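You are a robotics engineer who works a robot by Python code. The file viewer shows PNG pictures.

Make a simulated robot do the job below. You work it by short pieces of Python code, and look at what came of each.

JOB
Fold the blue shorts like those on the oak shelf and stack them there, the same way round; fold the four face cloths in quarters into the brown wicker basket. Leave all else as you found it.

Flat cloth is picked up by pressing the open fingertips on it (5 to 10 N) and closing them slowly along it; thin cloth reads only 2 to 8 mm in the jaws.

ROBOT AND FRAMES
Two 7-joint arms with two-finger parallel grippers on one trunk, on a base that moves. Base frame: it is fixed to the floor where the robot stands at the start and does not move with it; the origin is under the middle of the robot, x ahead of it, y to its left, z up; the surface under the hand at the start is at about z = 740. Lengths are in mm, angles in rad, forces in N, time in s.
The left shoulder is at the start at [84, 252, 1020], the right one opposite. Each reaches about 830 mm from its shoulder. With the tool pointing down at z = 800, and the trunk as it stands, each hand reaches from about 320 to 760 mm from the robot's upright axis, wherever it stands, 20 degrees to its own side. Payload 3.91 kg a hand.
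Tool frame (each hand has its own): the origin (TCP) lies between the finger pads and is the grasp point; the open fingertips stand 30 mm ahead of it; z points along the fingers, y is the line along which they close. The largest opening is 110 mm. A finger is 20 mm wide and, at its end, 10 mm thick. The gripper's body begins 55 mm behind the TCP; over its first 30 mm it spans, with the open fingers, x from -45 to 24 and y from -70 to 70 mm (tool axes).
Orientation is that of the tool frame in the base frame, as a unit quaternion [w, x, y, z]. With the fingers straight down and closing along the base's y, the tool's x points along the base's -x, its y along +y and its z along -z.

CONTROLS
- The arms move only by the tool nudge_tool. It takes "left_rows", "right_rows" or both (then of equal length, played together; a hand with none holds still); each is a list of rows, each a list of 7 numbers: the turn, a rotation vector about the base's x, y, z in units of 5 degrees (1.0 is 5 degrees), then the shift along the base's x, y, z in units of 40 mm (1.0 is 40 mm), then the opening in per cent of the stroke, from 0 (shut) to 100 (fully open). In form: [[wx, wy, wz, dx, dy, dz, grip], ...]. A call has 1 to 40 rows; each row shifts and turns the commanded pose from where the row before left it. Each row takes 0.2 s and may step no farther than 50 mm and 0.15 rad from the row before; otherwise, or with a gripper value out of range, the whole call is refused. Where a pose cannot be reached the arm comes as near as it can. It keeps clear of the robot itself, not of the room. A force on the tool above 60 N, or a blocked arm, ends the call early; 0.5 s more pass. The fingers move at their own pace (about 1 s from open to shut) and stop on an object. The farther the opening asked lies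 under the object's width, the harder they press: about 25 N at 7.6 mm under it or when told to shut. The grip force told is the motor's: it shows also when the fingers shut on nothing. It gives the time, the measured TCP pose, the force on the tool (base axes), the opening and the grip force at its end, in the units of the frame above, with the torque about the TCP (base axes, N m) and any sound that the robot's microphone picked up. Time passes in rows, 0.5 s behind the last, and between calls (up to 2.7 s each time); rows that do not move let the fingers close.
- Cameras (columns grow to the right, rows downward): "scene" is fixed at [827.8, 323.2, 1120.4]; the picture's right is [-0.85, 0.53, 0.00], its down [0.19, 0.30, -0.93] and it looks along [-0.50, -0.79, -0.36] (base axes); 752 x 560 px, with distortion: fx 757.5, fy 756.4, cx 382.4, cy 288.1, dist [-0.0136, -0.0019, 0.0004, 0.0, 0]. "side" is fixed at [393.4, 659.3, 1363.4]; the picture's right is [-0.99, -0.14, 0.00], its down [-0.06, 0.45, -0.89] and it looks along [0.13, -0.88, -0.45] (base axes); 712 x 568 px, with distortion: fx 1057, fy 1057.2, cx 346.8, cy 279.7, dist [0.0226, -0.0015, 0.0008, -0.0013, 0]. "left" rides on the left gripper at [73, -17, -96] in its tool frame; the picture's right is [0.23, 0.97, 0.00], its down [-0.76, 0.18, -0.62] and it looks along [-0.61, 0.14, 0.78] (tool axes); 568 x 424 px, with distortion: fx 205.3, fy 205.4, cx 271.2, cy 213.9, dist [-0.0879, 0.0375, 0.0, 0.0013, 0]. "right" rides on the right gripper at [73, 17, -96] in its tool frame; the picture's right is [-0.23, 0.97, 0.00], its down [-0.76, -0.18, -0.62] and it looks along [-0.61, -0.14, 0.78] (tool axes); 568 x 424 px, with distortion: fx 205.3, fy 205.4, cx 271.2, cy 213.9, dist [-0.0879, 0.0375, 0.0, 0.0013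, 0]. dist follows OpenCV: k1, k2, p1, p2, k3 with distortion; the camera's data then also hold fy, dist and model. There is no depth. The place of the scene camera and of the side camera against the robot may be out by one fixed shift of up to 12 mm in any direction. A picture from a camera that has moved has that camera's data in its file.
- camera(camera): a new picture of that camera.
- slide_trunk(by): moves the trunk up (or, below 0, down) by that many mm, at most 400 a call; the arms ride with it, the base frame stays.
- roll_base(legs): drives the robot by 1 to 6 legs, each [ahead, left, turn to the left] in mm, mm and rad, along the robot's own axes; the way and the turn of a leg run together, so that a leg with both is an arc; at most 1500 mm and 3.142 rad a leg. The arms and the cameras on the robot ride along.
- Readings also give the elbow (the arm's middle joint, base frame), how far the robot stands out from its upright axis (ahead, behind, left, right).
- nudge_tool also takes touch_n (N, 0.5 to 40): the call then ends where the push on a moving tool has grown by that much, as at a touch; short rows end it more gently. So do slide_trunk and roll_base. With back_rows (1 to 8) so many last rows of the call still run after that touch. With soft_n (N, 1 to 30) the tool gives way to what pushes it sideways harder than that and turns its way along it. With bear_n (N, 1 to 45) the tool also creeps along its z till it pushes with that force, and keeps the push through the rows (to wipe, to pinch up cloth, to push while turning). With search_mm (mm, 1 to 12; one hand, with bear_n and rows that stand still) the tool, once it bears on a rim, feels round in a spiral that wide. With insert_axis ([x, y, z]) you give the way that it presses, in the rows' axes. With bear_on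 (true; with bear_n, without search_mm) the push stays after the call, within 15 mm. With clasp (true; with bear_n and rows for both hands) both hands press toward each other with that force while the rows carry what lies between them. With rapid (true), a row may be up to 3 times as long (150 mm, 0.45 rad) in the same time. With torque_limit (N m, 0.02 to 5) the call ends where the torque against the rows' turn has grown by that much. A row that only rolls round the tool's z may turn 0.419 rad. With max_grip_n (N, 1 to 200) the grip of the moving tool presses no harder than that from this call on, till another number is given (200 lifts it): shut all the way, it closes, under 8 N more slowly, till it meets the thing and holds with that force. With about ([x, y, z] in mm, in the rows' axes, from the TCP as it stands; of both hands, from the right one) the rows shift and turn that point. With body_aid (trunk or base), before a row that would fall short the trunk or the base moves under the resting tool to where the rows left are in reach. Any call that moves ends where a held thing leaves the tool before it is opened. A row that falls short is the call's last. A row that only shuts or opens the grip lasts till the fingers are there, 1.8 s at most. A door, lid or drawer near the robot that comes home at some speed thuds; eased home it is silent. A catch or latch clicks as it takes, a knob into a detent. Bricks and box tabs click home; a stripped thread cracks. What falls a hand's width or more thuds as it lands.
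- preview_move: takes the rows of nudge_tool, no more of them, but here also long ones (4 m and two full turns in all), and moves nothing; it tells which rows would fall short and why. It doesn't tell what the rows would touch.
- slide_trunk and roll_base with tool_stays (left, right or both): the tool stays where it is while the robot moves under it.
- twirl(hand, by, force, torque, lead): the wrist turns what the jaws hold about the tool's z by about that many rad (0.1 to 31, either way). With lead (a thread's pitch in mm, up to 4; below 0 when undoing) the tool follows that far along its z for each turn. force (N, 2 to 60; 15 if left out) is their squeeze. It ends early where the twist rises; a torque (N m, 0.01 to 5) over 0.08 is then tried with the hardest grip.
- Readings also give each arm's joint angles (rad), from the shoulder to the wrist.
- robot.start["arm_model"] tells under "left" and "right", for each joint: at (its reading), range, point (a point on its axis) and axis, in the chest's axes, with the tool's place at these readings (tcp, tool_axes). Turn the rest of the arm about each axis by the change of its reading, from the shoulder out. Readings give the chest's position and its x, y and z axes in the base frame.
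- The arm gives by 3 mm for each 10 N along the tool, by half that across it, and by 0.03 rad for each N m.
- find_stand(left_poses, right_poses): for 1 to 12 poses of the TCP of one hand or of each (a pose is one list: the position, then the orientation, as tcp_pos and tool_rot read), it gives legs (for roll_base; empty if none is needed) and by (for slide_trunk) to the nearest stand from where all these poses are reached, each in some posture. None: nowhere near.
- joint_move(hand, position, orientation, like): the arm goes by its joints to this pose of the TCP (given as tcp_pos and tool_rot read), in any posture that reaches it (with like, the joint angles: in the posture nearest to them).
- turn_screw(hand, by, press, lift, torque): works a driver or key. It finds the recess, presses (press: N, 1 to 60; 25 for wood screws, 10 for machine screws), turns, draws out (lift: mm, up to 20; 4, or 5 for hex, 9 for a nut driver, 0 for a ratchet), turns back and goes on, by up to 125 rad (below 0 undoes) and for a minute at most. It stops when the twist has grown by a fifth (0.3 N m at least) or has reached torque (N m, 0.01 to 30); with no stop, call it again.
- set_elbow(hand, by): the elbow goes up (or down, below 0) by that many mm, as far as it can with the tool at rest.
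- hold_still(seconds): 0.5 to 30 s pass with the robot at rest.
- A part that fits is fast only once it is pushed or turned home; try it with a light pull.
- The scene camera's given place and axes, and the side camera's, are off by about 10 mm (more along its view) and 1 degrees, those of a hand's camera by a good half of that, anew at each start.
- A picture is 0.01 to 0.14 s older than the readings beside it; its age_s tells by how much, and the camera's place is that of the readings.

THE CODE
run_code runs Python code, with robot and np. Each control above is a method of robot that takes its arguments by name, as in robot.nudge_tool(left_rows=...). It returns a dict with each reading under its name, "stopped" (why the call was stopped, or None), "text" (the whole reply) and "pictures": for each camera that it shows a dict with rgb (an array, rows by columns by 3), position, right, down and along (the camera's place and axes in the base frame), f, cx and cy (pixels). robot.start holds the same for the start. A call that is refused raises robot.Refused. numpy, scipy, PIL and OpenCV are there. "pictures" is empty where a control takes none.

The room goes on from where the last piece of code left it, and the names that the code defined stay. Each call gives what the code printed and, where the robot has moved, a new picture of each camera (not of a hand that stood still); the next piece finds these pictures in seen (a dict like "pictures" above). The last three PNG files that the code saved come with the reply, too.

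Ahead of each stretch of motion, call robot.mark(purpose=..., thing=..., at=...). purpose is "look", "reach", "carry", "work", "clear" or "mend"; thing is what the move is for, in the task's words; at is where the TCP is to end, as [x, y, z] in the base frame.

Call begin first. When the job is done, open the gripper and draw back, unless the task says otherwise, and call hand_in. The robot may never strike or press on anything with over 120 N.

Request:
begin()

```text
The code runs in /workdir/runs/start0.
time: 0.0
left_tcp_pos: [483.3, 8.3, 939.6]
left_tool_rot: [0.002, -0.003, 1.0, -0.003]
left_contact_force: [0.0, 0.0, 0.0]
left_torque: [0.0, 0.0, 0.0]
left_gripper_width: 110.0
left_gripper_force: 0.1
left_joint angles: [2.372, 0.251, -1.484, 1.648, 1.77, -1.684, 1.422]
left_elbow: [407.1, 305.9, 1087.0]
right_tcp_pos: [452.7, -393.5, 981.6]
right_tool_rot: [0.003, 0.0, 1.0, -0.001]
right_contact_force: [0.0, 0.0, 0.0]
right_torque: [0.0, 0.0, 0.0]
right_gripper_width: 110.0
right_gripper_force: 0.0
right_joint angles: [0.244, 2.121, 0.497, 1.899, 2.075, -1.475, 0.539]
right_elbow: [173.9, -528.0, 1185.1]
trunk travel left (down, up): [-281.0, 234.0]
robot x, y, heading: [-0.9, -0.6, -0.001]
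stands out: [530.0, 320.0, 370.0, 610.0]
chest position: [67.4, -0.3, 1032.0]
chest axes: [[0.8229, 0.0, -0.5682], [0.0, 1.0, 0.0], [0.5682, 0.0, 0.8229]]
at 0 s; pictures: scene, right, left, side
```

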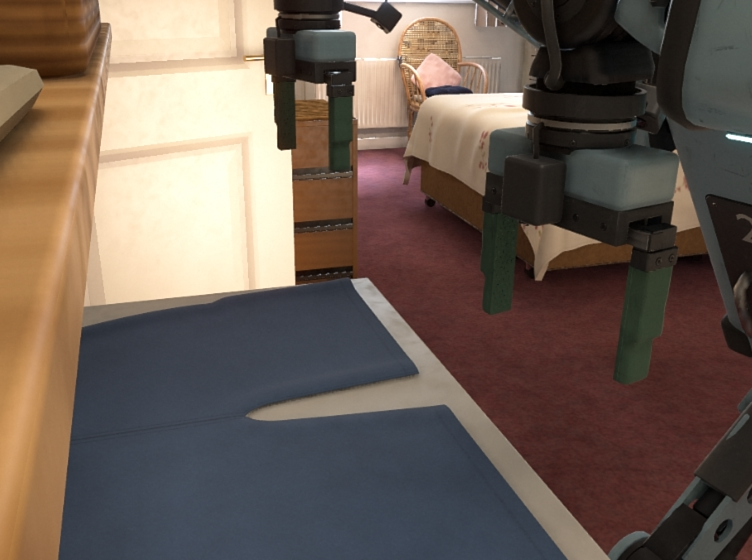

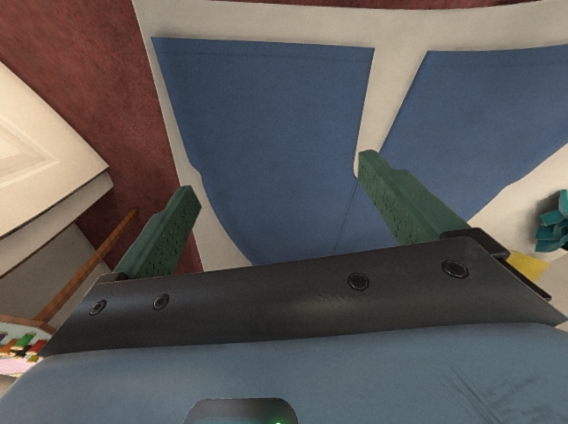

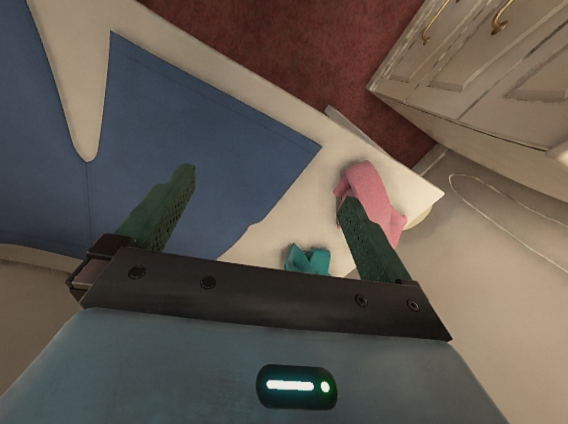

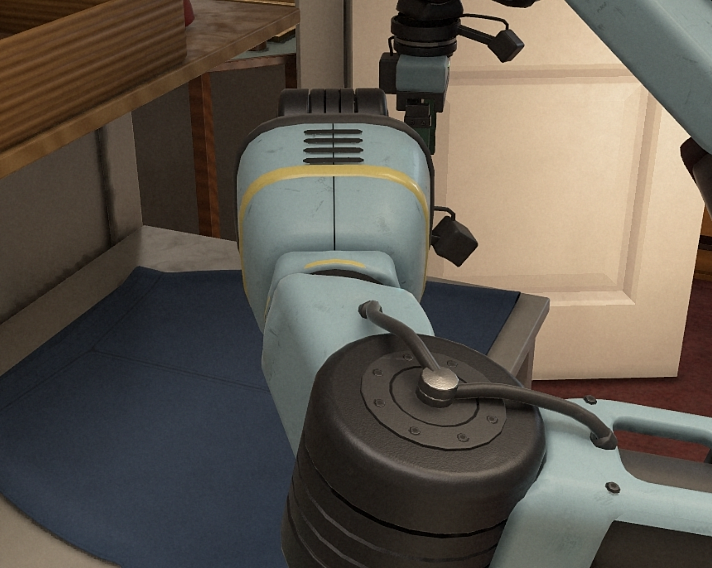

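```python
import numpy as np, cv2, json
from PIL import Image
s=robot.start
print(s.keys())
for k,v in s.items():
    if k not in('pictures','text'): print(k,v)
for k,p in s['pictures'].items():
    print(k,{a:(b if a!='rgb' else b.shape) for a,b in p.items()})
print([m for m in dir(robot) if not m.startswith('_')])
```

```text
dict_keys(['stopped', 'text', 'time', 'left_tcp_pos', 'left_tool_rot', 'left_contact_force', 'left_torque', 'left_gripper_width', 'left_gripper_force', 'left_joint angles', 'left_elbow', 'right_tcp_pos', 'right_tool_rot', 'right_contact_force', 'right_torque', 'right_gripper_width', 'right_gripper_force', 'right_joint angles', 'right_elbow', 'trunk travel left (down, up)', 'robot x, y, heading', 'stands out', 'chest position', 'chest axes', 'pictures', 'arm_model'])
stopped None
time 0.0
left_tcp_pos [483.3, 8.3, 939.6]
left_tool_rot [0.002, -0.003, 1.0, -0.003]
left_contact_force [0.0, 0.0, 0.0]
left_torque [0.0, 0.0, 0.0]
left_gripper_width 110.0
left_gripper_force 0.1
left_joint angles [2.372, 0.251, -1.484, 1.648, 1.77, -1.684, 1.422]
left_elbow [407.1, 305.9, 1087.0]
right_tcp_pos [452.7, -393.5, 981.6]
right_tool_rot [0.003, 0.0, 1.0, -0.001]
right_contact_force [0.0, 0.0, 0.0]
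right_torque [0.0, 0.0, 0.0]
right_gripper_width 110.0
right_gripper_force 0.0
right_joint angles [0.244, 2.121, 0.497, 1.899, 2.075, -1.475, 0.539]
right_elbow [173.9, -528.0, 1185.1]
trunk travel left (down, up) [-281.0, 234.0]
robot x, y, heading [-0.9, -0.6, -0.001]
stands out [530.0, 320.0, 370.0, 610.0]
chest position [67.4, -0.3, 1032.0]
chest axes [[0.8229, 0.0, -0.5682], [0.0, 1.0, 0.0], [0.5682, 0.0, 0.8229]]
arm_model {'left': {'at': [2.37138, 0.25098, -1.48388, 1.64672, 1.76907, -1.68337, 1.42227], 'range': [[-1.15192, 2.96706], [-0.40143, 2.56563], [-2.56563, 2.56563], [0.03491, 2.51327], [-2.86234, 2.86234], [-2.00713, 2.00713], [-3.00197, 3.00197]], 'point': [[20.0, 182.0, 0.0], [20.0, 252.0, 0.0], [87.3, 276.8, 69.4], [247.8, 305.7, 238.5], [273.9, 214.5, 278.0], [286.1, 9.5, 316.6], [317.6, 9.2, 271.4]], 'axis': [[0.0, -1.0, 0.0], [-0.7178, 0.0, 0.6963], [-0.6745, -0.2483, -0.6953], [0.7301, -0.0842, -0.6782], [-0.0584, 0.9811, -0.1846], [-0.8114, -0.1543, -0.5638], [-0.5713, 0.0059, 0.8207]], 'slides': [False, False, False, False, False, False, False], 'tcp': [394.7, 8.4, 160.6], 'tool_axes': [[-0.8207, -0.0065, -0.5713], [-0.002, 1.0, -0.0085], [0.5713, -0.0059, -0.8207]]}, 'right': {'at': [0.24435, 2.11988, 0.49672, 1.89944, 2.07432, -1.47428, 0.53896], 'range': [[-1.15192, 2.96706], [-0.40143, 2.56563], [-2.56563, 2.56563], [0.03491, 2.51327], [-2.86234, 2.86234], [-2.00713, 2.00713], [-3.00197, 3.00197]], 'point': [[20.0, -182.0, 0.0], [20.0, -252.0, 0.0], [7.4, -337.2, 50.6], [0.6, -528.4, 186.7], [78.6, -500.0, 247.4], [236.3, -393.3, 333.3], [267.9, -393.4, 288.2]], 'axis': [[0.0, -1.0, 0.0], [-0.9703, 0.0, -0.2418], [-0.1262, -0.853, 0.5064], [-0.6437, 0.4588, 0.6125], [0.7551, 0.5107, 0.411], [0.4195, -0.8582, 0.2958], [0.5742, -0.0015, -0.8187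]], 'slides': [False, False, False, False, False, False, False], 'tcp': [345.4, -393.6, 177.7], 'tool_axes': [[-0.8187, -0.0001, -0.5742], [0.0008, 1.0, -0.0013], [0.5742, -0.0015, -0.8187]]}}
scene {'position': array([ 827.8,  323.2, 1120.4]), 'right': array([-0.8481,  0.5298,  0.    ]), 'down': array([ 0.1882,  0.3013, -0.9348]), 'along': array([-0.4953, -0.7928, -0.3553]), 'f': 757.5, 'cx': 382.4, 'cy': 288.1, 'fy': 756.4, 'dist': array([-0.0136, -0.0019,  0.0004,  0.    ,  0.    ]), 'model': 'radial', 'age_s': 0.089, 'rgb': (560, 752, 3)}
right {'position': array([ 379. , -376.9, 1076.9]), 'right': array([2.262e-01, 9.741e-01, 1.000e-04]), 'down': array([ 0.7575, -0.1759,  0.6287]), 'along': array([ 0.6124, -0.1421, -0.7777]), 'f': 205.3, 'cx': 271.2, 'cy': 213.9, 'fy': 205.4, 'dist': array([-0.0879,  0.0375,  0.    ,  0.0013,  0.    ]), 'model': 'radial', 'age_s': 0.037, 'rgb': (424, 568, 3)}
left {'position': array([ 410.5,   -7.9, 1034.7]), 'right': array([-0.2345,  0.9721, -0.0064]), 'down': array([0.7583, 0.1871, 0.6244]), 'along': array([ 0.6082,  0.1416, -0.7811]), 'f': 205.3, 'cx': 271.2, 'cy': 213.9, 'fy': 205.4, 'dist': array([-0.0879,  0.0375,  0.    ,  0.0013,  0.    ]), 'model': 'radial', 'age_s': 0.033, 'rgb': (424, 568, 3)}
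side {'position': array([ 393.4,  659.3, 1363.4]), 'right': array([-0.9897, -0.143 ,  0.    ]), 'down': array([-0.0649,  0.4491, -0.8911]), 'along': array([ 0.1275, -0.8819, -0.4538]), 'f': 1057.0, 'cx': 346.8, 'cy': 279.7, 'fy': 1057.2, 'dist': array([ 0.0226, -0.0015,  0.0008, -0.0013,  0.    ]), 'model': 'radial', 'age_s': 0.127, 'rgb': (568, 712, 3)}
['Refused', 'start']
at 0 s; pictures: none, as the robot has not moved
```

```python
from scipy.spatial.transform import Rotation as Rot
def KD(p):
    K=np.array([[p['f'],0,p['cx']],[0,p.get('fy',p['f']),p['cy']],[0,0,1.]])
    return K,np.array(p.get('dist',np.zeros(5)),float)
def RC(p): return np.array([p['right'],p['down'],p['along']],float)
def proj(p,P):
    P=np.atleast_2d(np.array(P,float)); c=(P-p['position'])@RC(p).T
    K,D=KD(p); z=c[:,2]; zz=np.where(z>1e-6,z,1e-6)
    x=c[:,0]/zz;y=c[:,1]/zz;r2=x*x+y*y
    k=1+D[0]*r2+D[1]*r2**2+D[4]*r2**3
    xd=x*k+2*D[2]*x*y+D[3]*(r2+2*x*x); yd=y*k+D[2]*(r2+2*y*y)+2*D[3]*x*y
    uv=np.stack([K[0,0]*xd+K[0,2],K[1,1]*yd+K[1,2]],1)
    uv[(z<=1)|(r2>(4.0 if p['f']<400 else 1.0))]=-1e4
    return uv
def ray(p,uv):
    K,D=KD(p); uv=np.array(uv,float).reshape(-1,1,2)
    n=cv2.undistortPointsIter(uv,K,D,None,None,(cv2.TERM_CRITERIA_COUNT|cv2.TERM_CRITERIA_EPS,100,1e-9)).reshape(-1,2)
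    d=np.c_[n,np.ones(len(n))]@RC(p); return d/np.linalg.norm(d,axis=1)[:,None]
def onz(p,uv,z=740):
    d=ray(p,uv); t=(z-p['position'][2])/d[:,2]; return np.round(p['position']+d*t[:,None],1)
def tri(*obs):
    A=np.zeros((3,3));b=np.zeros(3);L=[]
    for p,uv in obs:
        d=ray(p,uv)[0];M=np.eye(3)-np.outer(d,d);A+=M;b+=M@p['position'];L.append((M,p['position']))
    X=np.linalg.solve(A,b); return X.round(1),[round(float(np.linalg.norm(M@(X-o))),1) for M,o in L]
def top(p,z=740,xr=(250,1150),yr=(-800,700),s=1.0,grid=100):
    xs=np.arange(xr[1],xr[0],-1/s);ys=np.arange(yr[1],yr[0],-1/s)
    X,Y=np.meshgrid(xs,ys,indexing='ij');uv=proj(p,np.c_[X.ravel(),Y.ravel(),np.full(X.size,z)]).astype(np.float32)
    im=cv2.remap(np.ascontiguousarray(p['rgb']),uv[:,0].reshape(X.shape),uv[:,1].reshape(X.shape),cv2.INTER_CUBIC)
    if grid:
        ov=im.copy()
        for x in range(int(np.ceil(xr[0]/grid)*grid),int(xr[1]),grid):
            r=int(round((xr[1]-x)*s));cv2.line(ov,(0,r),(im.shape[1],r),(255,255,0),1)
        for y in range(int(np.ceil(yr[0]/grid)*grid),int(yr[1]),grid):
            c=int(round((yr[1]-y)*s));cv2.line(ov,(c,0),(c,im.shape[0]),(255,255,0),1)
        im=cv2.addWeighted(im,0.72,ov,0.28,0)
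        for x in range(int(np.ceil(xr[0]/grid)*grid),int(xr[1]),grid):
            r=int(round((xr[1]-x)*s));cv2.putText(im,str(x),(2,r-2),0,0.42,(255,255,0),1,cv2.LINE_AA)
        for y in range(int(np.ceil(yr[0]/grid)*grid),int(yr[1]),grid):
            c=int(round((yr[1]-y)*s));cv2.putText(im,str(y),(c+2,12),0,0.42,(255,255,0),1,cv2.LINE_AA)
    return im
def save(im,n): Image.fromarray(im).save(n)
def zoom(p,box=None,s=2,name='z.png',gam=1.0):
    im=p['rgb']; 
    if box is None: box=(0,0,im.shape[1],im.shape[0])
    c=im[box[1]:box[3],box[0]:box[2]]
    c=cv2.resize(c,None,fx=s,fy=s,interpolation=cv2.INTER_CUBIC)
    if gam!=1: c=(255*(c/255.)**gam).astype(np.uint8)
    c=np.ascontiguousarray(c)
    st=50 if (box[2]-box[0])>250 else 20
    for u in range((box[0]//st+1)*st,box[2],st):
        x=int((u-box[0]+0.5)*s);cv2.line(c,(x,0),(x,7),(255,255,0),1);cv2.putText(c,str(u),(x-10,19),0,0.38,(255,255,0),1,cv2.LINE_AA)
    for v in range((box[1]//st+1)*st,box[3],st):
        y=int((v-box[1]+0.5)*s);cv2.line(c,(0,y),(7,y),(255,255,0),1);cv2.putText(c,str(v),(9,y+4),0,0.38,(255,255,0),1,cv2.LINE_AA)
    if name: save(c,name)
    return c
P0=robot.start['pictures']
a=[top(P0[k],s=0.6) for k in('right','left','scene','side')]
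save(np.vstack([np.hstack(a[:2]),np.hstack(a[2:])]),'t.png')
zoom(P0['right'],name='r.png',gam=0.8);zoom(P0['left'],name='l.png',gam=0.8)
```

```text
at 0 s; pictures: t.png, r.png, l.png
```

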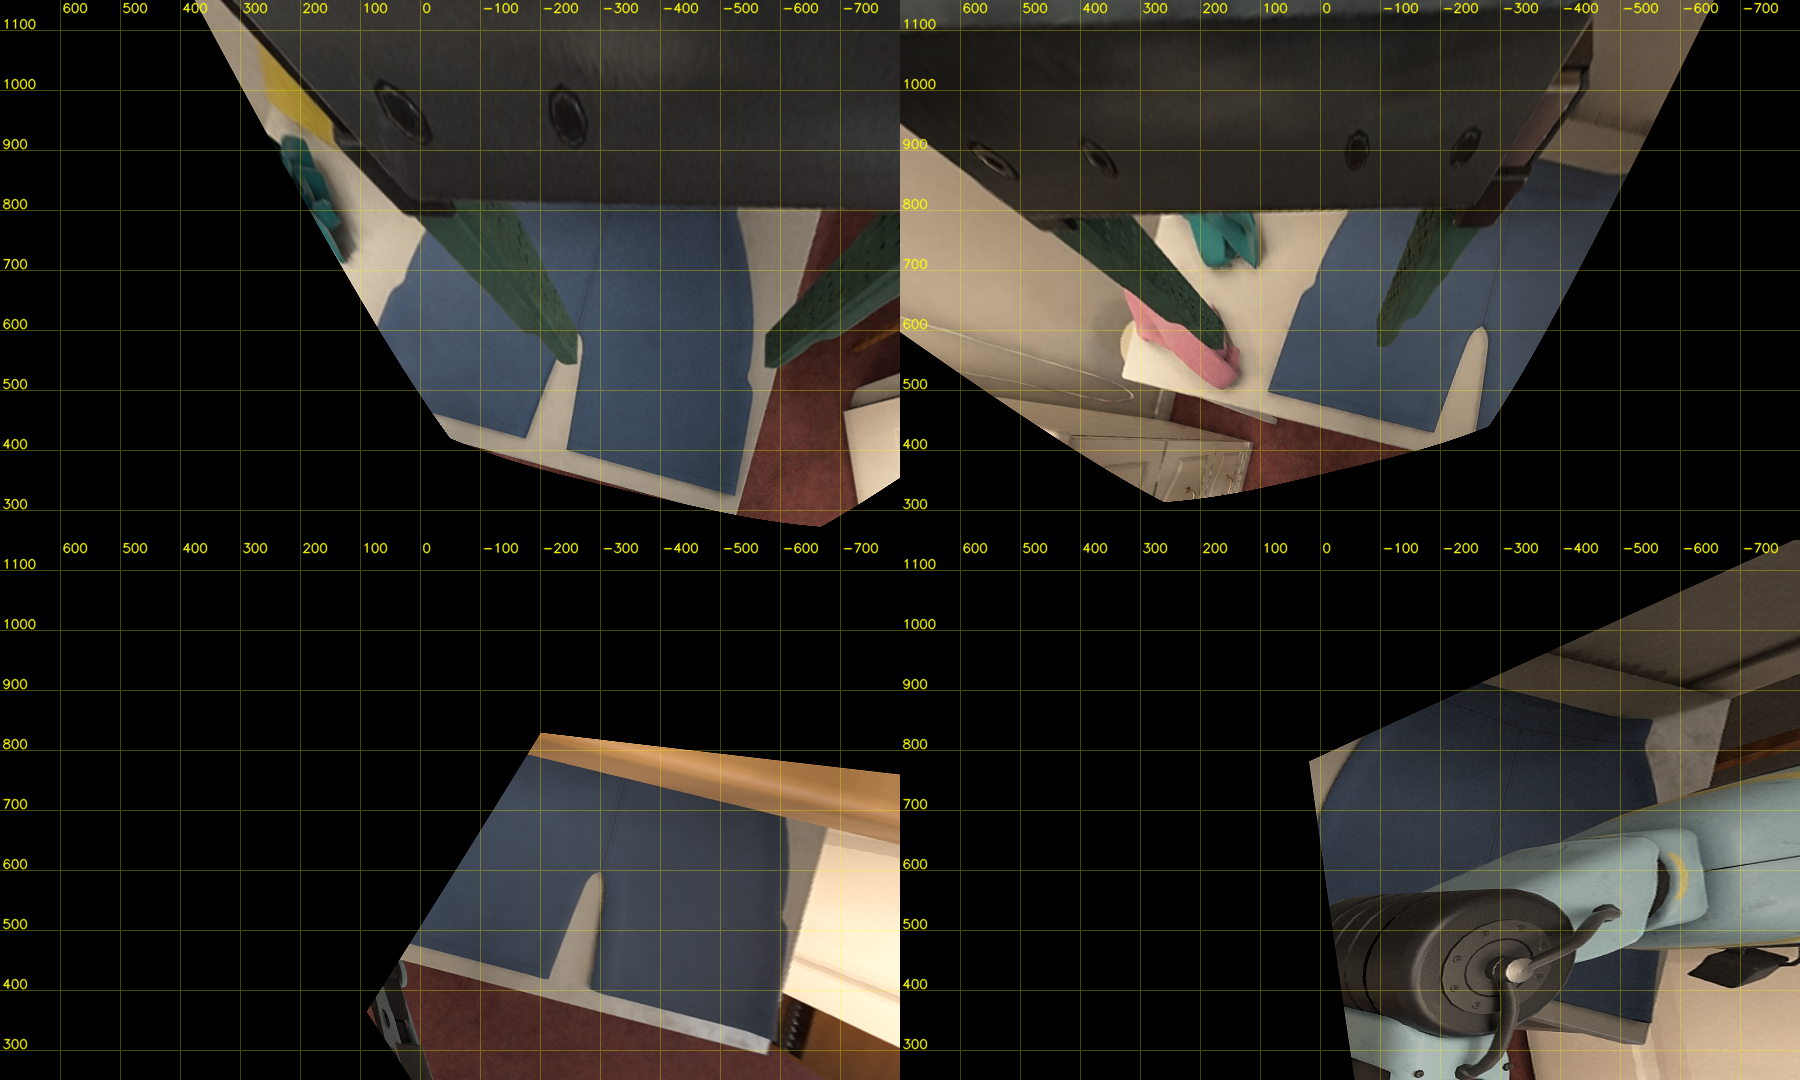

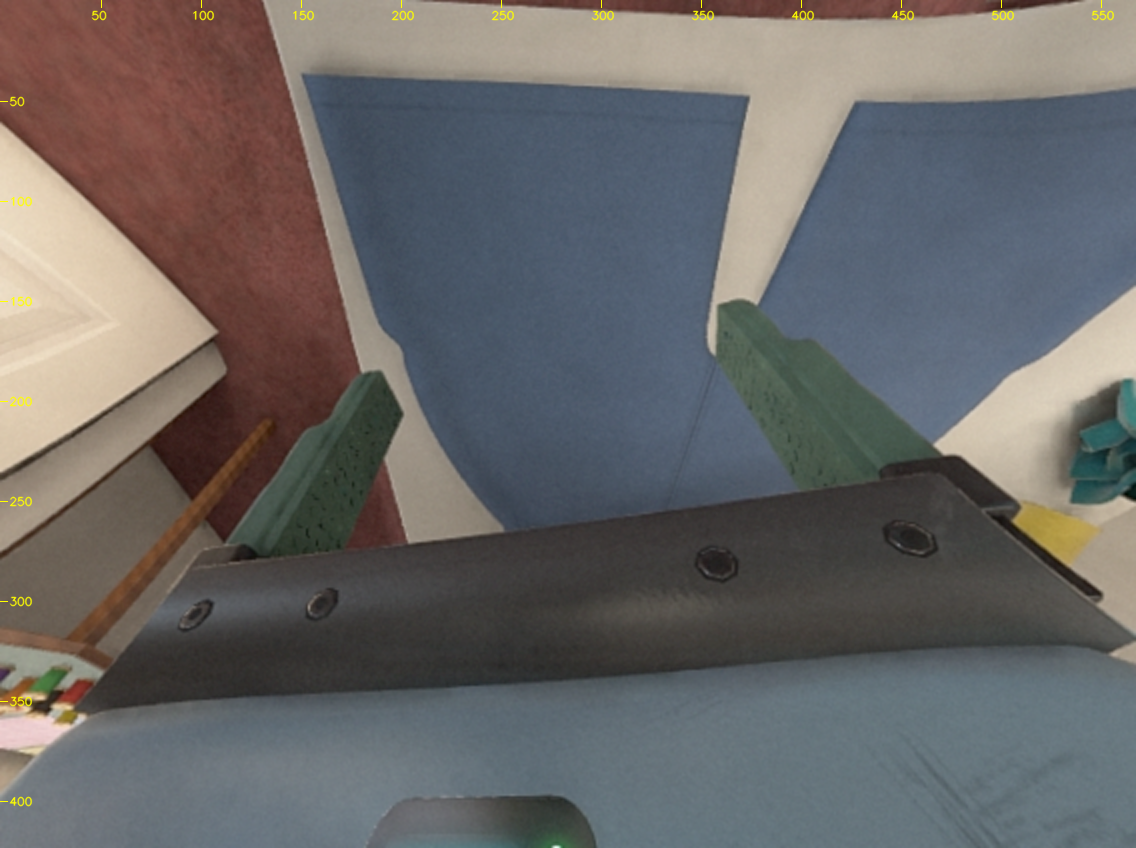

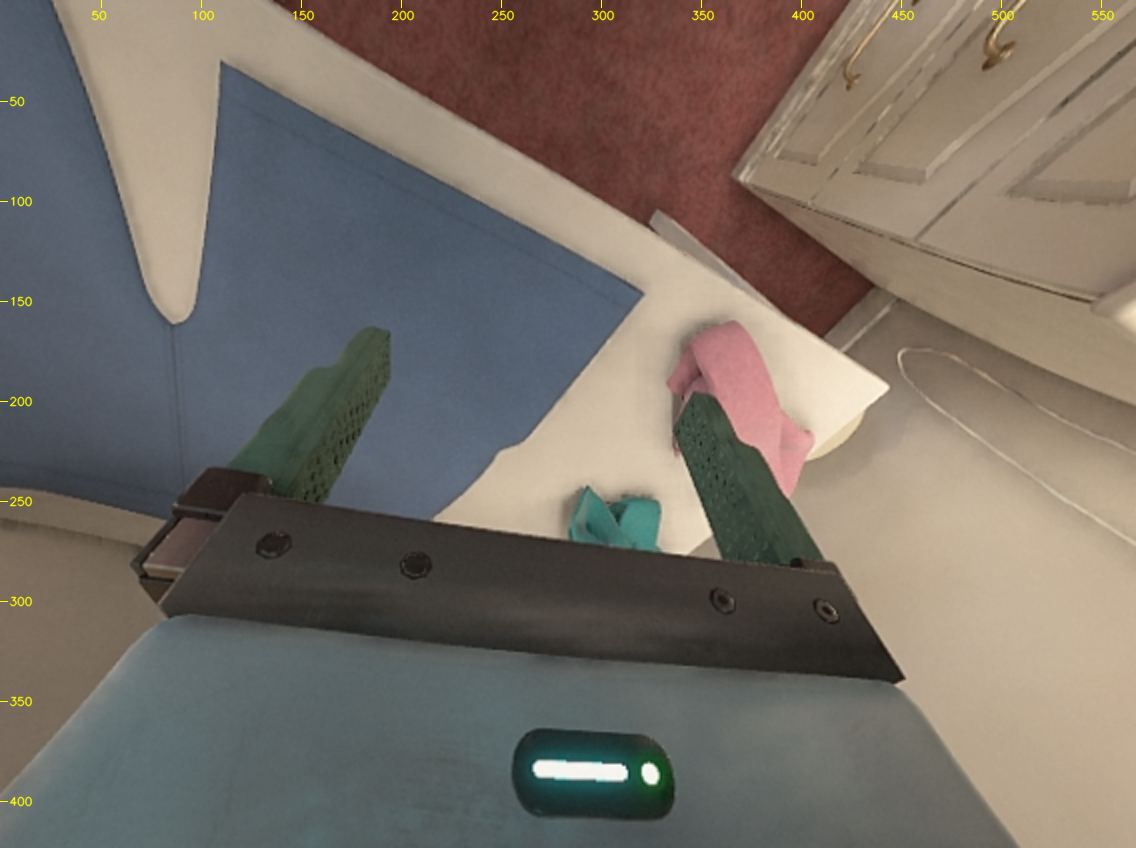

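```python
zoom(P0['scene'],name='a.png',gam=0.8);zoom(P0['side'],name='b.png',gam=0.7)
print(tri((P0['scene'],(111,24)),(P0['side'],(298,8))))
print(tri((P0['scene'],(367,278)),(P0['side'],(549,297))))
print(tri((P0['scene'],(350,279)),(P0['side'],(520,293))))
print(tri((P0['right'],(151,37)),(P0['side'],(520,293))))
print(tri((P0['right'],(151,37)),(P0['scene'],(350,279))))
print(tri((P0['right'],(427,50)),(P0['left'],(109,30))))
print(tri((P0['scene'],(446,405)),(P0['left'],(109,30))))
print(tri((P0['scene'],(446,405)),(P0['right'],(427,50))))
```

```text
(array([ 623.9, -536.3, 1095.3]), [3.7, 3.7])
(array([ 310.9, -540.9,  747. ]), [6.2, 6.2])
(array([ 347.7, -524.8,  757.9]), [5.9, 5.9])
(array([ 337.7, -513.5,  759.3]), [9.6, 9.6])
(array([ 338.8, -520.3,  762.4]), [12.3, 12.3])
(array([ 423.7, -182.3,  751.7]), [5.5, 5.5])
(array([ 431.7, -187.5,  752. ]), [4.7, 4.7])
(array([ 424.9, -189.2,  754.1]), [8.6, 8.6])
at 0 s; pictures: a.png, b.png
```

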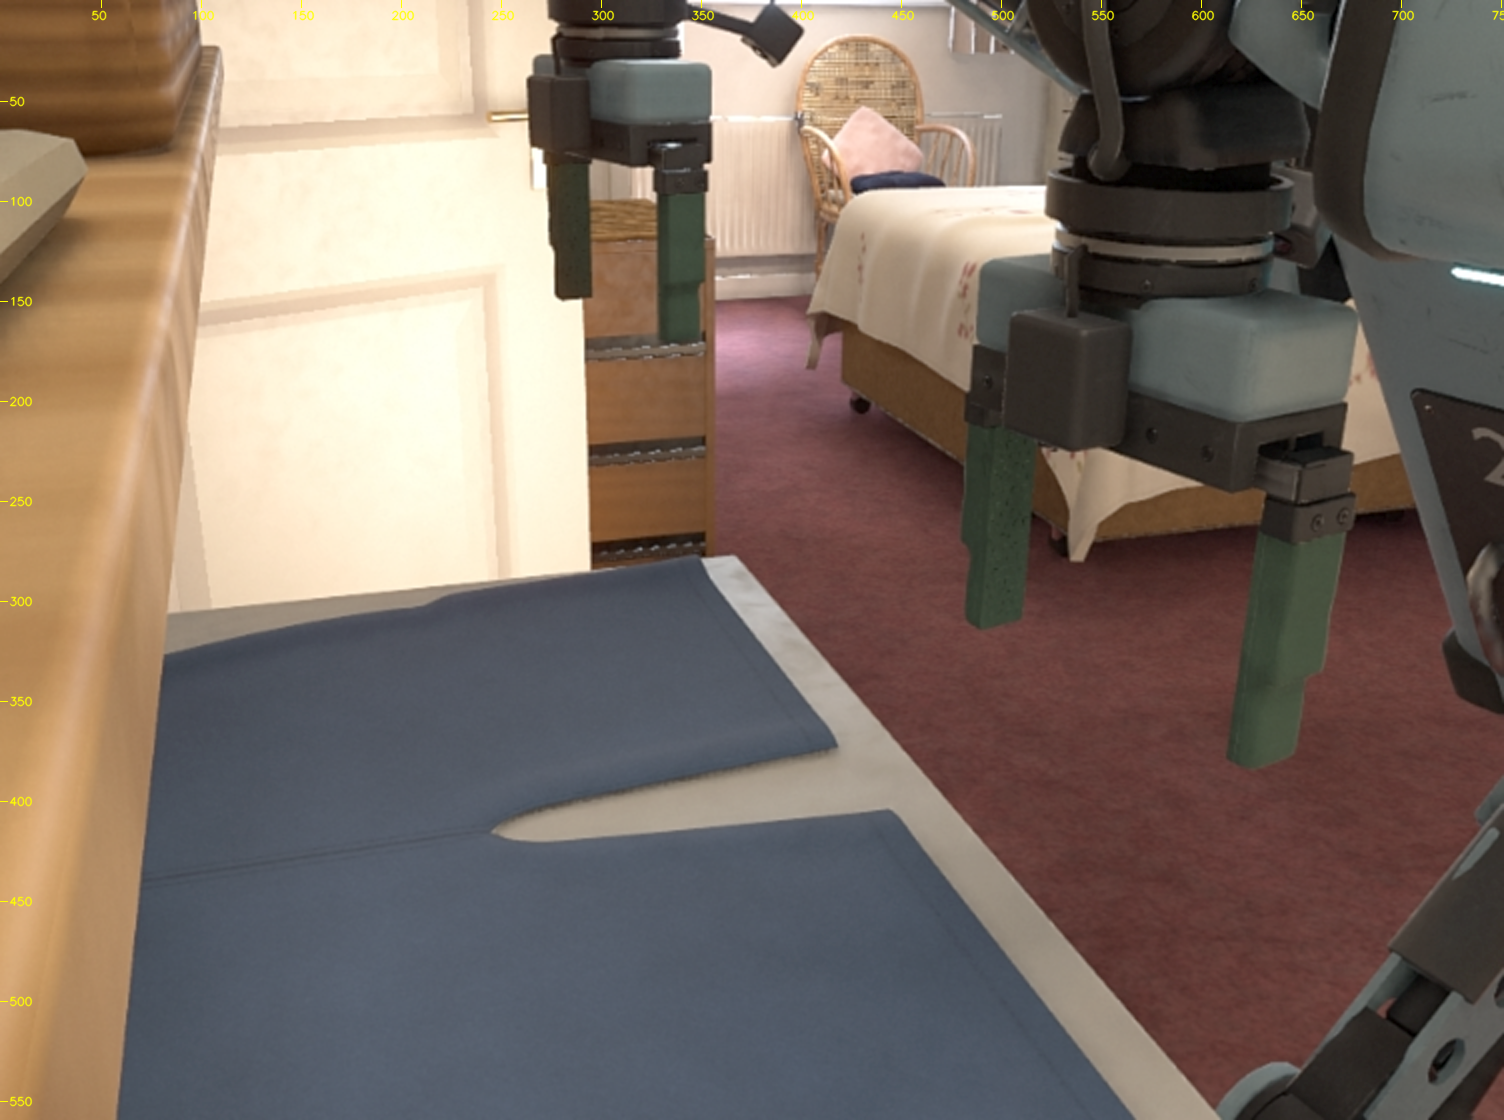

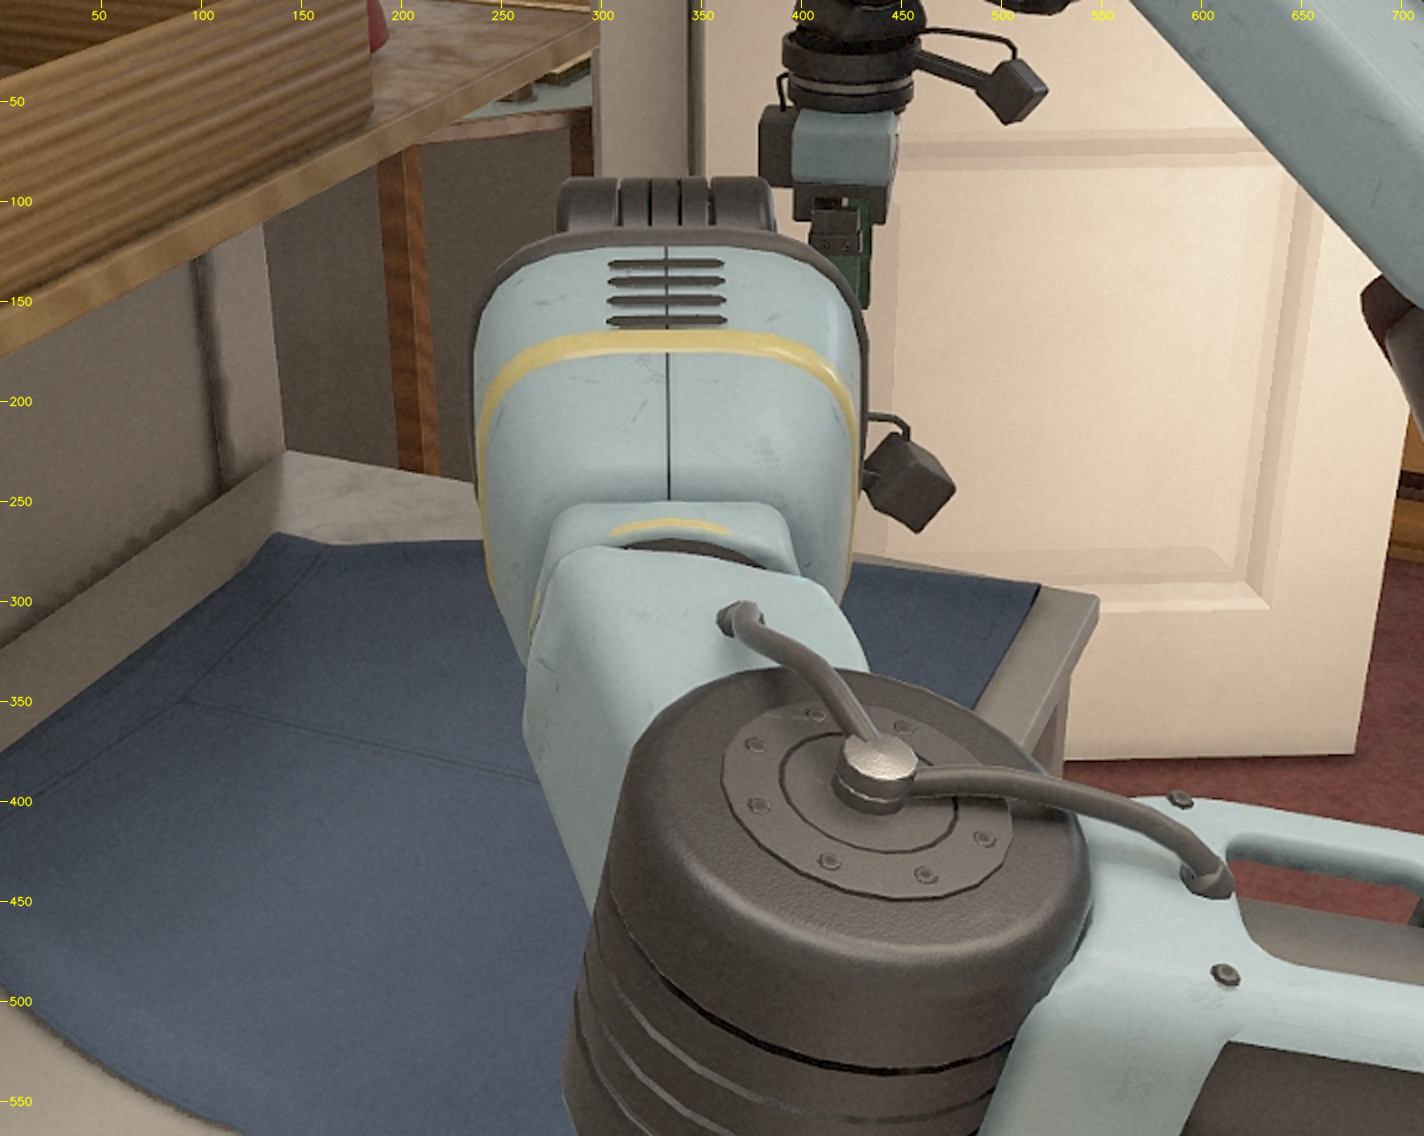

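```python
TH=np.radians(-14.8)
def setT(th):
    global TH,RT
    TH=th; RT=Rot.from_euler('z',TH).as_matrix()
setT(TH)
def W(u,v,z): return RT@np.array([u,v,z],float)      # table axes -> base
def T(p): return (np.array(p,float)@RT).round(1)     # base -> table axes
R0=Rot.from_matrix(np.diag([-1.,1,-1]))
def ori(yaw=0,tilt=0,roll=0,spin=0):
    # yaw about the vertical (table axes), tilt forward, roll: fingers lean to the left, spin about tool z
    return Rot.from_euler('z',TH+np.radians(yaw))*Rot.from_euler('y',-np.radians(tilt))*Rot.from_euler('x',np.radians(roll))*R0*Rot.from_euler('z',np.radians(spin))
def q2R(q): return Rot.from_quat([q[1],q[2],q[3],q[0]])
def R2q(R): q=R.as_quat(); return [float(q[3]),float(q[0]),float(q[1]),float(q[2])]
ST=dict(robot.start); GR={'left':100.,'right':100.}
def upd(r):
    for k,v in r.items():
        if k not in('pictures',): ST[k]=v
    return r
def pose(h): return np.array(ST[h+'_tcp_pos'],float),q2R(ST[h+'_tool_rot'])
def rep(r=None):
    r=r or ST
    print('t',r.get('time'),'stopped:',r.get('stopped'))
    for h in('left','right'):
        if h+'_tcp_pos' in r:
            R=q2R(r[h+'_tool_rot']).as_matrix()
            print(' ',h,'uvz',T(r[h+'_tcp_pos']),'z',(R[:,2]@RT).round(2),'y',(R[:,1]@RT).round(2),'F',T(r[h+'_contact_force']),'w',r[h+'_gripper_width'],'gf',r[h+'_gripper_force'],'elb',T(r[h+'_elbow']),'q',np.round(r[h+'_joint angles'],2))
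    for l in r.get('text','').split('\n'):
        if any(w in l.lower() for w in('sound','short','heard','thud','click','left the','slip','bump')): print('  >>',l)
from scipy.interpolate import PchipInterpolator
def dense(h,wps,start=None):
    # wps: (pos or None, Rot or None, grip or None) in the base frame
    p,R=start or pose(h); g=GR[h]; Ps=[p];Rs=[R];Gs=[g]
    for w in wps:
        Ps.append(Ps[-1] if w[0] is None else np.array(w[0],float)); Rs.append(Rs[-1] if w[1] is None else w[1]); Gs.append(Gs[-1] if len(w)<3 or w[2] is None else w[2])
    return Ps,Rs,Gs
def plan(paths,step=36,rstep=0.11,ease=True,n=None,smooth=True,start=None):
    D={h:dense(h,w,None if start is None else start.get(h)) for h,w in paths.items()}
    seg={h:np.array([max(np.linalg.norm(d[0][i+1]-d[0][i])/step,(d[1][i+1]*d[1][i].inv()).magnitude()/rstep,1e-3) for i in range(len(d[0])-1)]) for h,d in D.items()}
    if len(seg)==2 and len(seg['left'])==len(seg['right']):
        m=np.maximum(seg['left'],seg['right']);seg={h:m for h in seg}
    tot=max(s.sum() for s in seg.values())
    N=n or int(np.ceil(tot))+(1 if ease and tot>2 else 0)
    while True:
        w=np.ones(N)
        if ease and N>3: w[0]=w[-1]=0.5
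        ts=np.r_[0,np.cumsum(w)]/w.sum(); out={};ok=True
        for h,(Ps,Rs,Gs) in D.items():
            k=np.r_[0,np.cumsum(seg[h])]/seg[h].sum()
            pp=PchipInterpolator(k,np.array(Ps)@RT)(ts)@RT.T if smooth and len(Ps)>2 else np.stack([np.interp(ts,k,np.array(Ps)[:,i]) for i in range(3)],1)
            rr=[]
            for t in ts:
                i=min(np.searchsorted(k,t,side='right')-1,len(k)-2);f=(t-k[i])/(k[i+1]-k[i])
                rr.append(Rot.from_rotvec((Rs[i+1]*Rs[i].inv()).as_rotvec()*f)*Rs[i])
            gg=np.interp(ts,k,Gs); rows=[]
            for i in range(N):
                dw=(rr[i+1]*rr[i].inv()).as_rotvec();dp=pp[i+1]-pp[i]
                if np.linalg.norm(dw)>0.148 or np.linalg.norm(dp)>49.5: ok=False
                rows.append([float(x) for x in np.r_[dw/np.radians(5),dp/40,np.clip(gg[i+1],0,100)]])
            out[h+'_rows']=rows
        if ok: return out
        N+=1
def prev(left=None,right=None,**k):
    rows=plan({h:w for h,w in(('left',left),('right',right)) if w},**k)
    rows={a:b for a,b in rows.items()}
    n=len(next(iter(rows.values())))
    if n>40:
        rows=plan({h:w for h,w in(('left',left),('right',right)) if w},step=49,rstep=0.147,ease=False)
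    r=robot.preview_move(**rows); print(n,'rows:',r['text']); return r
LAST={}
def send(rows,quiet=False,**k):
    global LAST
    n=len(next(iter(rows.values())))
    for i in range(0,n,40):
        r=upd(robot.nudge_tool(**{a:b[i:i+40] for a,b in rows.items()},**k))
        for a,b in rows.items(): GR[a[:-5]]=b[min(i+40,n)-1][6]
        if r['stopped']: break
    LAST=r
    if not quiet: rep(r)
    return r
def go(left=None,right=None,step=36,rstep=0.11,ease=True,n=None,smooth=True,quiet=False,**k):
    return send(plan({h:w for h,w in(('left',left),('right',right)) if w},step,rstep,ease,n,smooth),quiet,**k)
def mark(p,t,at): robot.mark(purpose=p,thing=t,at=[float(round(x,1)) for x in at])
def cam(n):
    r=robot.camera(camera=n); return r['pictures'][n]
def topT(p,z=740,ur=(380,1080),vr=(-500,500),s=1.2,grid=50,gam=0.85):
    q=dict(p); 
    for k in('position','right','down','along'): q[k]=np.array(p[k])@RT
    im=top(q,z,ur,vr,s,grid)
    return (255*(im/255.)**gam).astype(np.uint8)
def onT(p,uv,z=740): return T(onz(p,uv,z))
rep()
L=[(W(480,220,950),ori(0,25),100)]; Rr=[(W(545,-90,1330),ori(12,18),100)]
prev(L,Rr)
```

```text
t 0.0 stopped: None
  left uvz [465.1 131.5 939.6] z [ 0.01 -0.   -1.  ] y [-0.26  0.97 -0.01] F [0. 0. 0.] w 110.0 gf 0.1 elb [ 315.5  399.7 1087. ] q [ 2.37  0.25 -1.48  1.65  1.77 -1.68  1.42]
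  right uvz [ 538.2 -264.8  981.6] z [ 0.01 -0.   -1.  ] y [-0.26  0.97 -0.  ] F [0. 0. 0.] w 110.0 gf 0.0 elb [ 303.  -466.1 1185.1] q [ 0.24  2.12  0.5   1.9   2.08 -1.48  0.54]
12 rows: right hand would fall short: row 10, 11, 12 (row 10: joint 2, 6 at its end (1 is at the shoulder); short by 19.0 mm and 0.017 rad; the last pose is in reach with the trunk moved by 100.0 mm; with body_aid the robot looks for a place from which the rows are in reach)
at 0 s; pictures: scene, side
```

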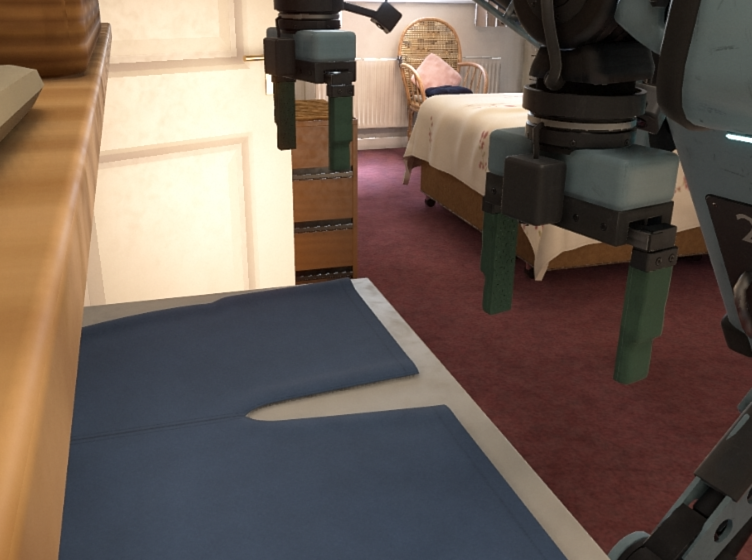

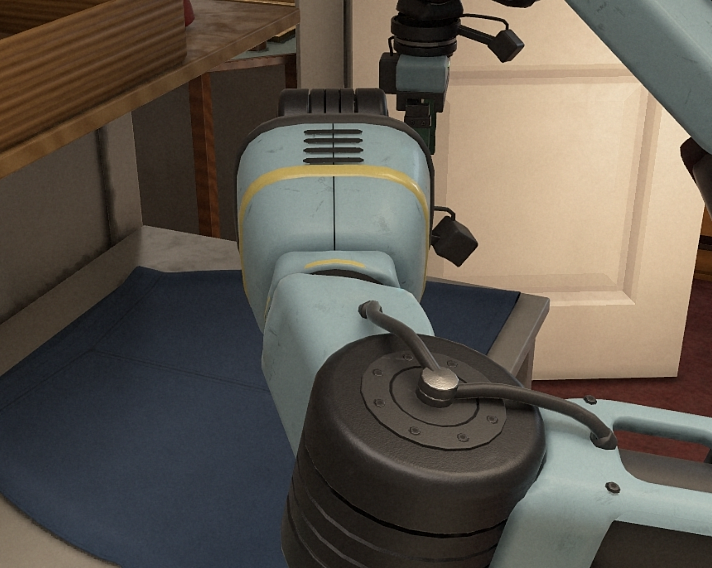

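```python
L=[(W(480,220,950),ori(0,25),100)]; Rr=[(W(600,-90,1310),ori(12,32),100)]
r=prev(L,Rr)
if 'fall short' not in r['text']:
    mark('look','folded shorts on the oak shelf, basket and face cloths',Rr[0][0])
    r=go(L,Rr)
    P1=r['pictures'];print(P1.keys())
```

```text
12 rows: right hand would fall short: row 11, 12 (row 11: joint 2 at its end (1 is at the shoulder); short by 24.0 mm and 0.035 rad; another posture of the arm reaches the last pose; with body_aid the robot looks for a place from which the rows are in reach)
at 0 s; pictures: scene, side
```

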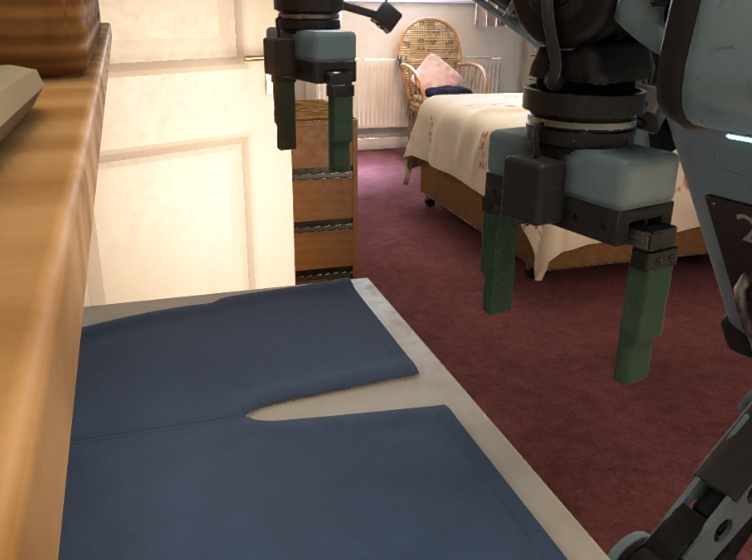

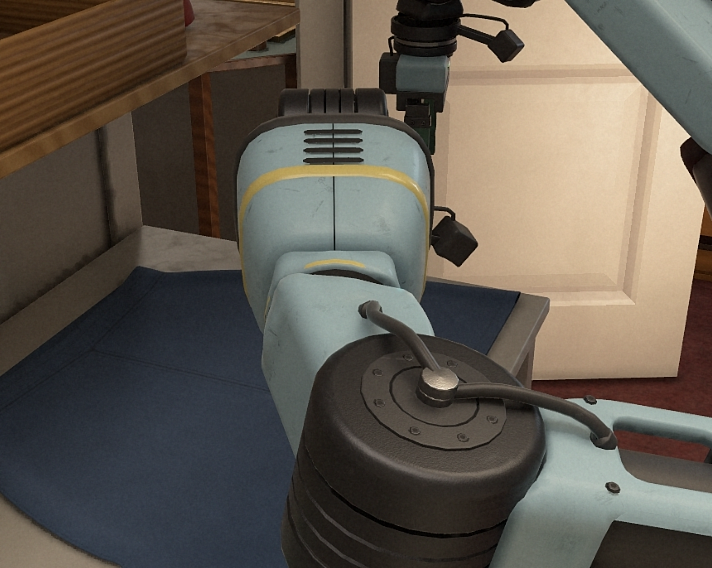

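```python
L=[(W(600,150,1310),ori(-12,28),100)]; Rr=[(W(540,-130,960),ori(15,25),100)]
r=prev(L,Rr)
if 'fall short' not in r['text']:
    mark('look','folded shorts on the oak shelf, basket and face cloths',L[0][0])
    r=go(L,Rr)
    P1=r['pictures'];print(P1.keys())
```

```text
12 rows: left hand would fall short: row 10, 11, 12 (row 10: the arm is stretched; short by 9.0 mm and 0.017 rad; the last pose is in reach with the trunk moved by 100.0 mm; with body_aid the robot looks for a place from which the rows are in reach)
at 0 s; pictures: scene, side
```

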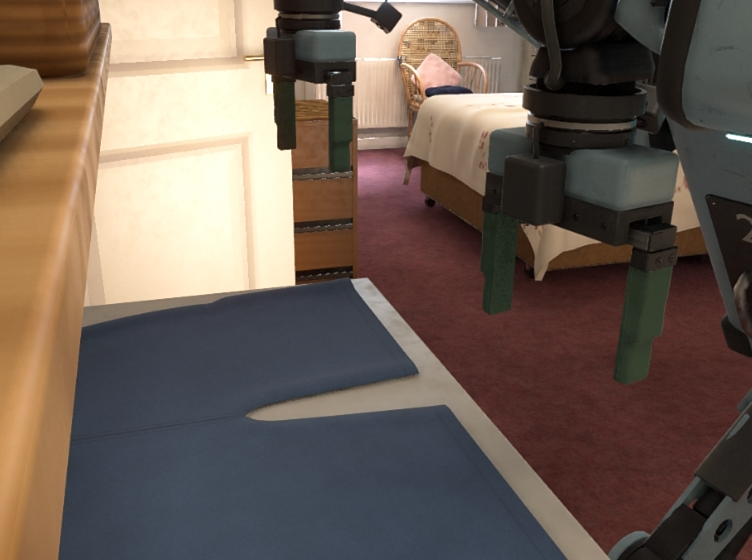

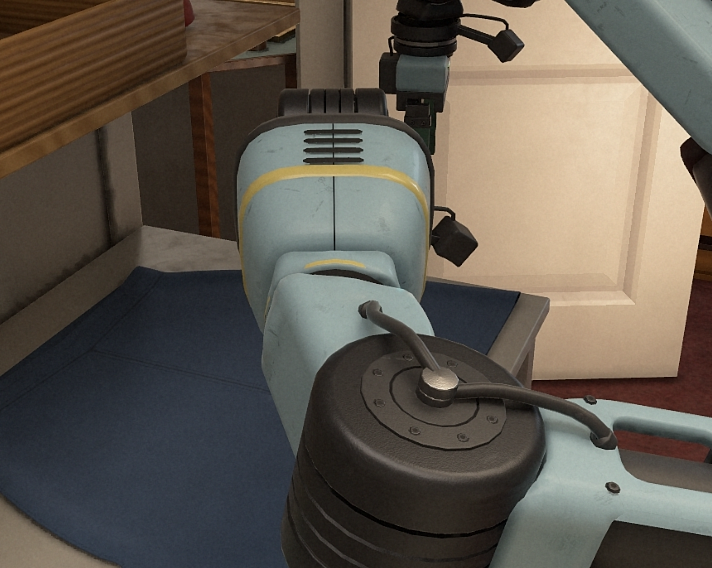

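```python
for (u,z,t) in((575,1290,32),(550,1280,34),(520,1270,36)):
    L=[(W(u,170,z),ori(-10,t),100)]
    r=prev(L,Rr)
    if 'fall short' not in r['text']:
        mark('look','folded shorts on the oak shelf, basket and face cloths',L[0][0])
        r=go(L,Rr)
        P1=r['pictures'];print(P1.keys());break
```

```text
12 rows: every row is in reach
t 2.9 stopped: None
  left uvz [ 574.8  169.4 1290.1] z [ 0.52 -0.09 -0.85] y [ 0.17  0.98 -0.  ] F [ 0.2 -1.1 -0.5] w 110.0 gf 0.0 elb [ 265.3  271.9 1243. ] q [ 2.89 -0.09 -1.24  0.49  1.58 -1.77  0.26]
  right uvz [ 539.6 -129.8  959.5] z [ 0.41  0.11 -0.91] y [-0.26  0.97 -0.  ] F [-0.1 -0.4  0. ] w 110.0 gf 0.1 elb [ 326.8 -410.1 1229. ] q [ 0.16  2.34  0.6   2.2   1.73 -0.97  1.12]
dict_keys([])
at 3 s; pictures: scene, right, left, side
```

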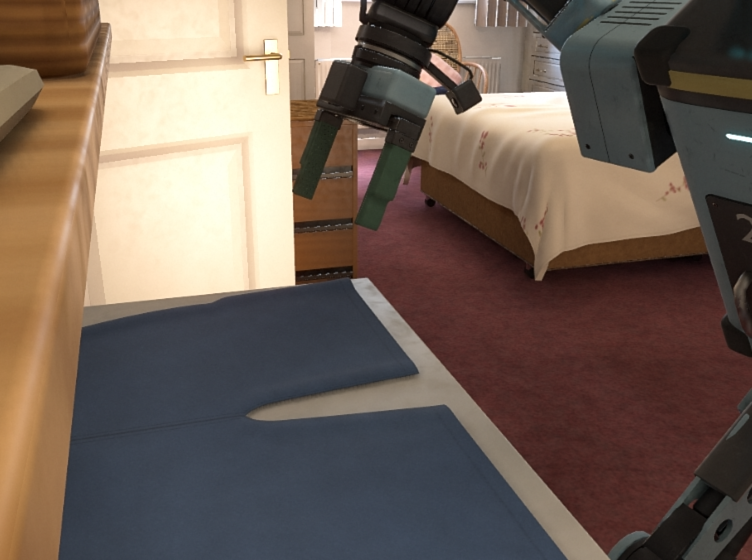

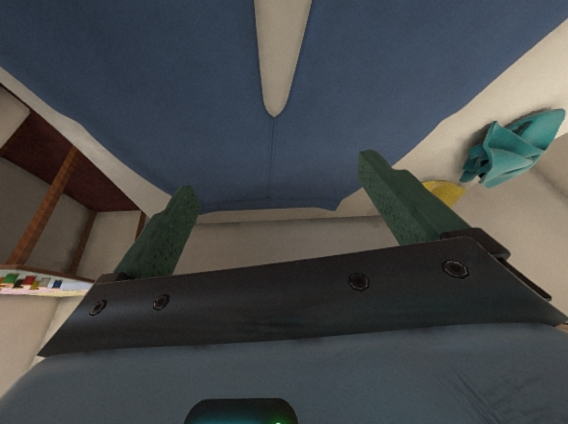

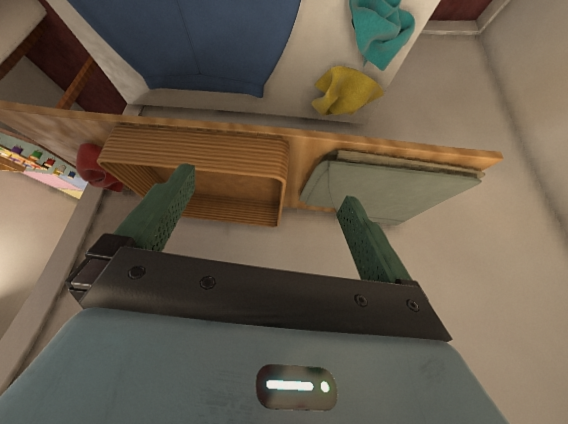

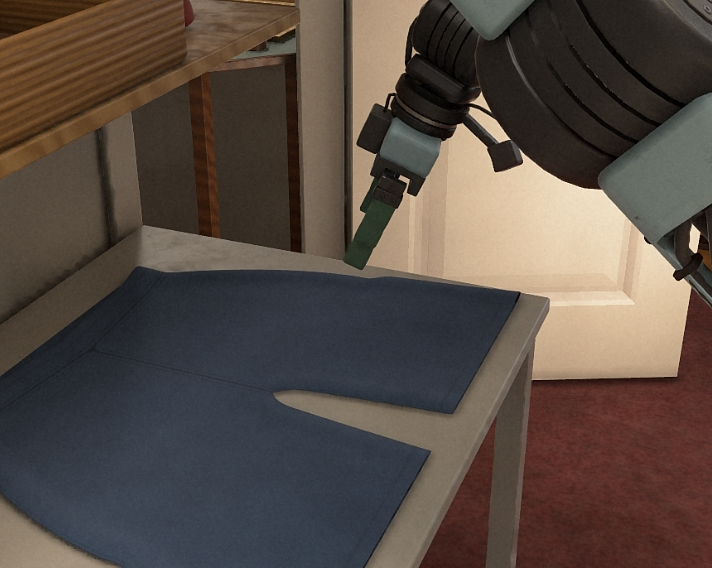

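```python
P1=dict(seen)
def up(p):  # upright copy for viewing
    return np.ascontiguousarray(p['rgb'][::-1,::-1])
c=zoom(P1['left'],(270,110,530,250),5,'a.png',0.8)
c=zoom(P1['left'],(0,0,330,250),4,'b.png',0.8)
save(np.hstack([topT(P1['left'],1110,(650,1100),(-500,550),0.9),topT(P1['left'],745,(600,1050),(-500,550),0.9)]),'c.png')
```

```text
at 3 s; pictures: a.png, b.png, c.png
```

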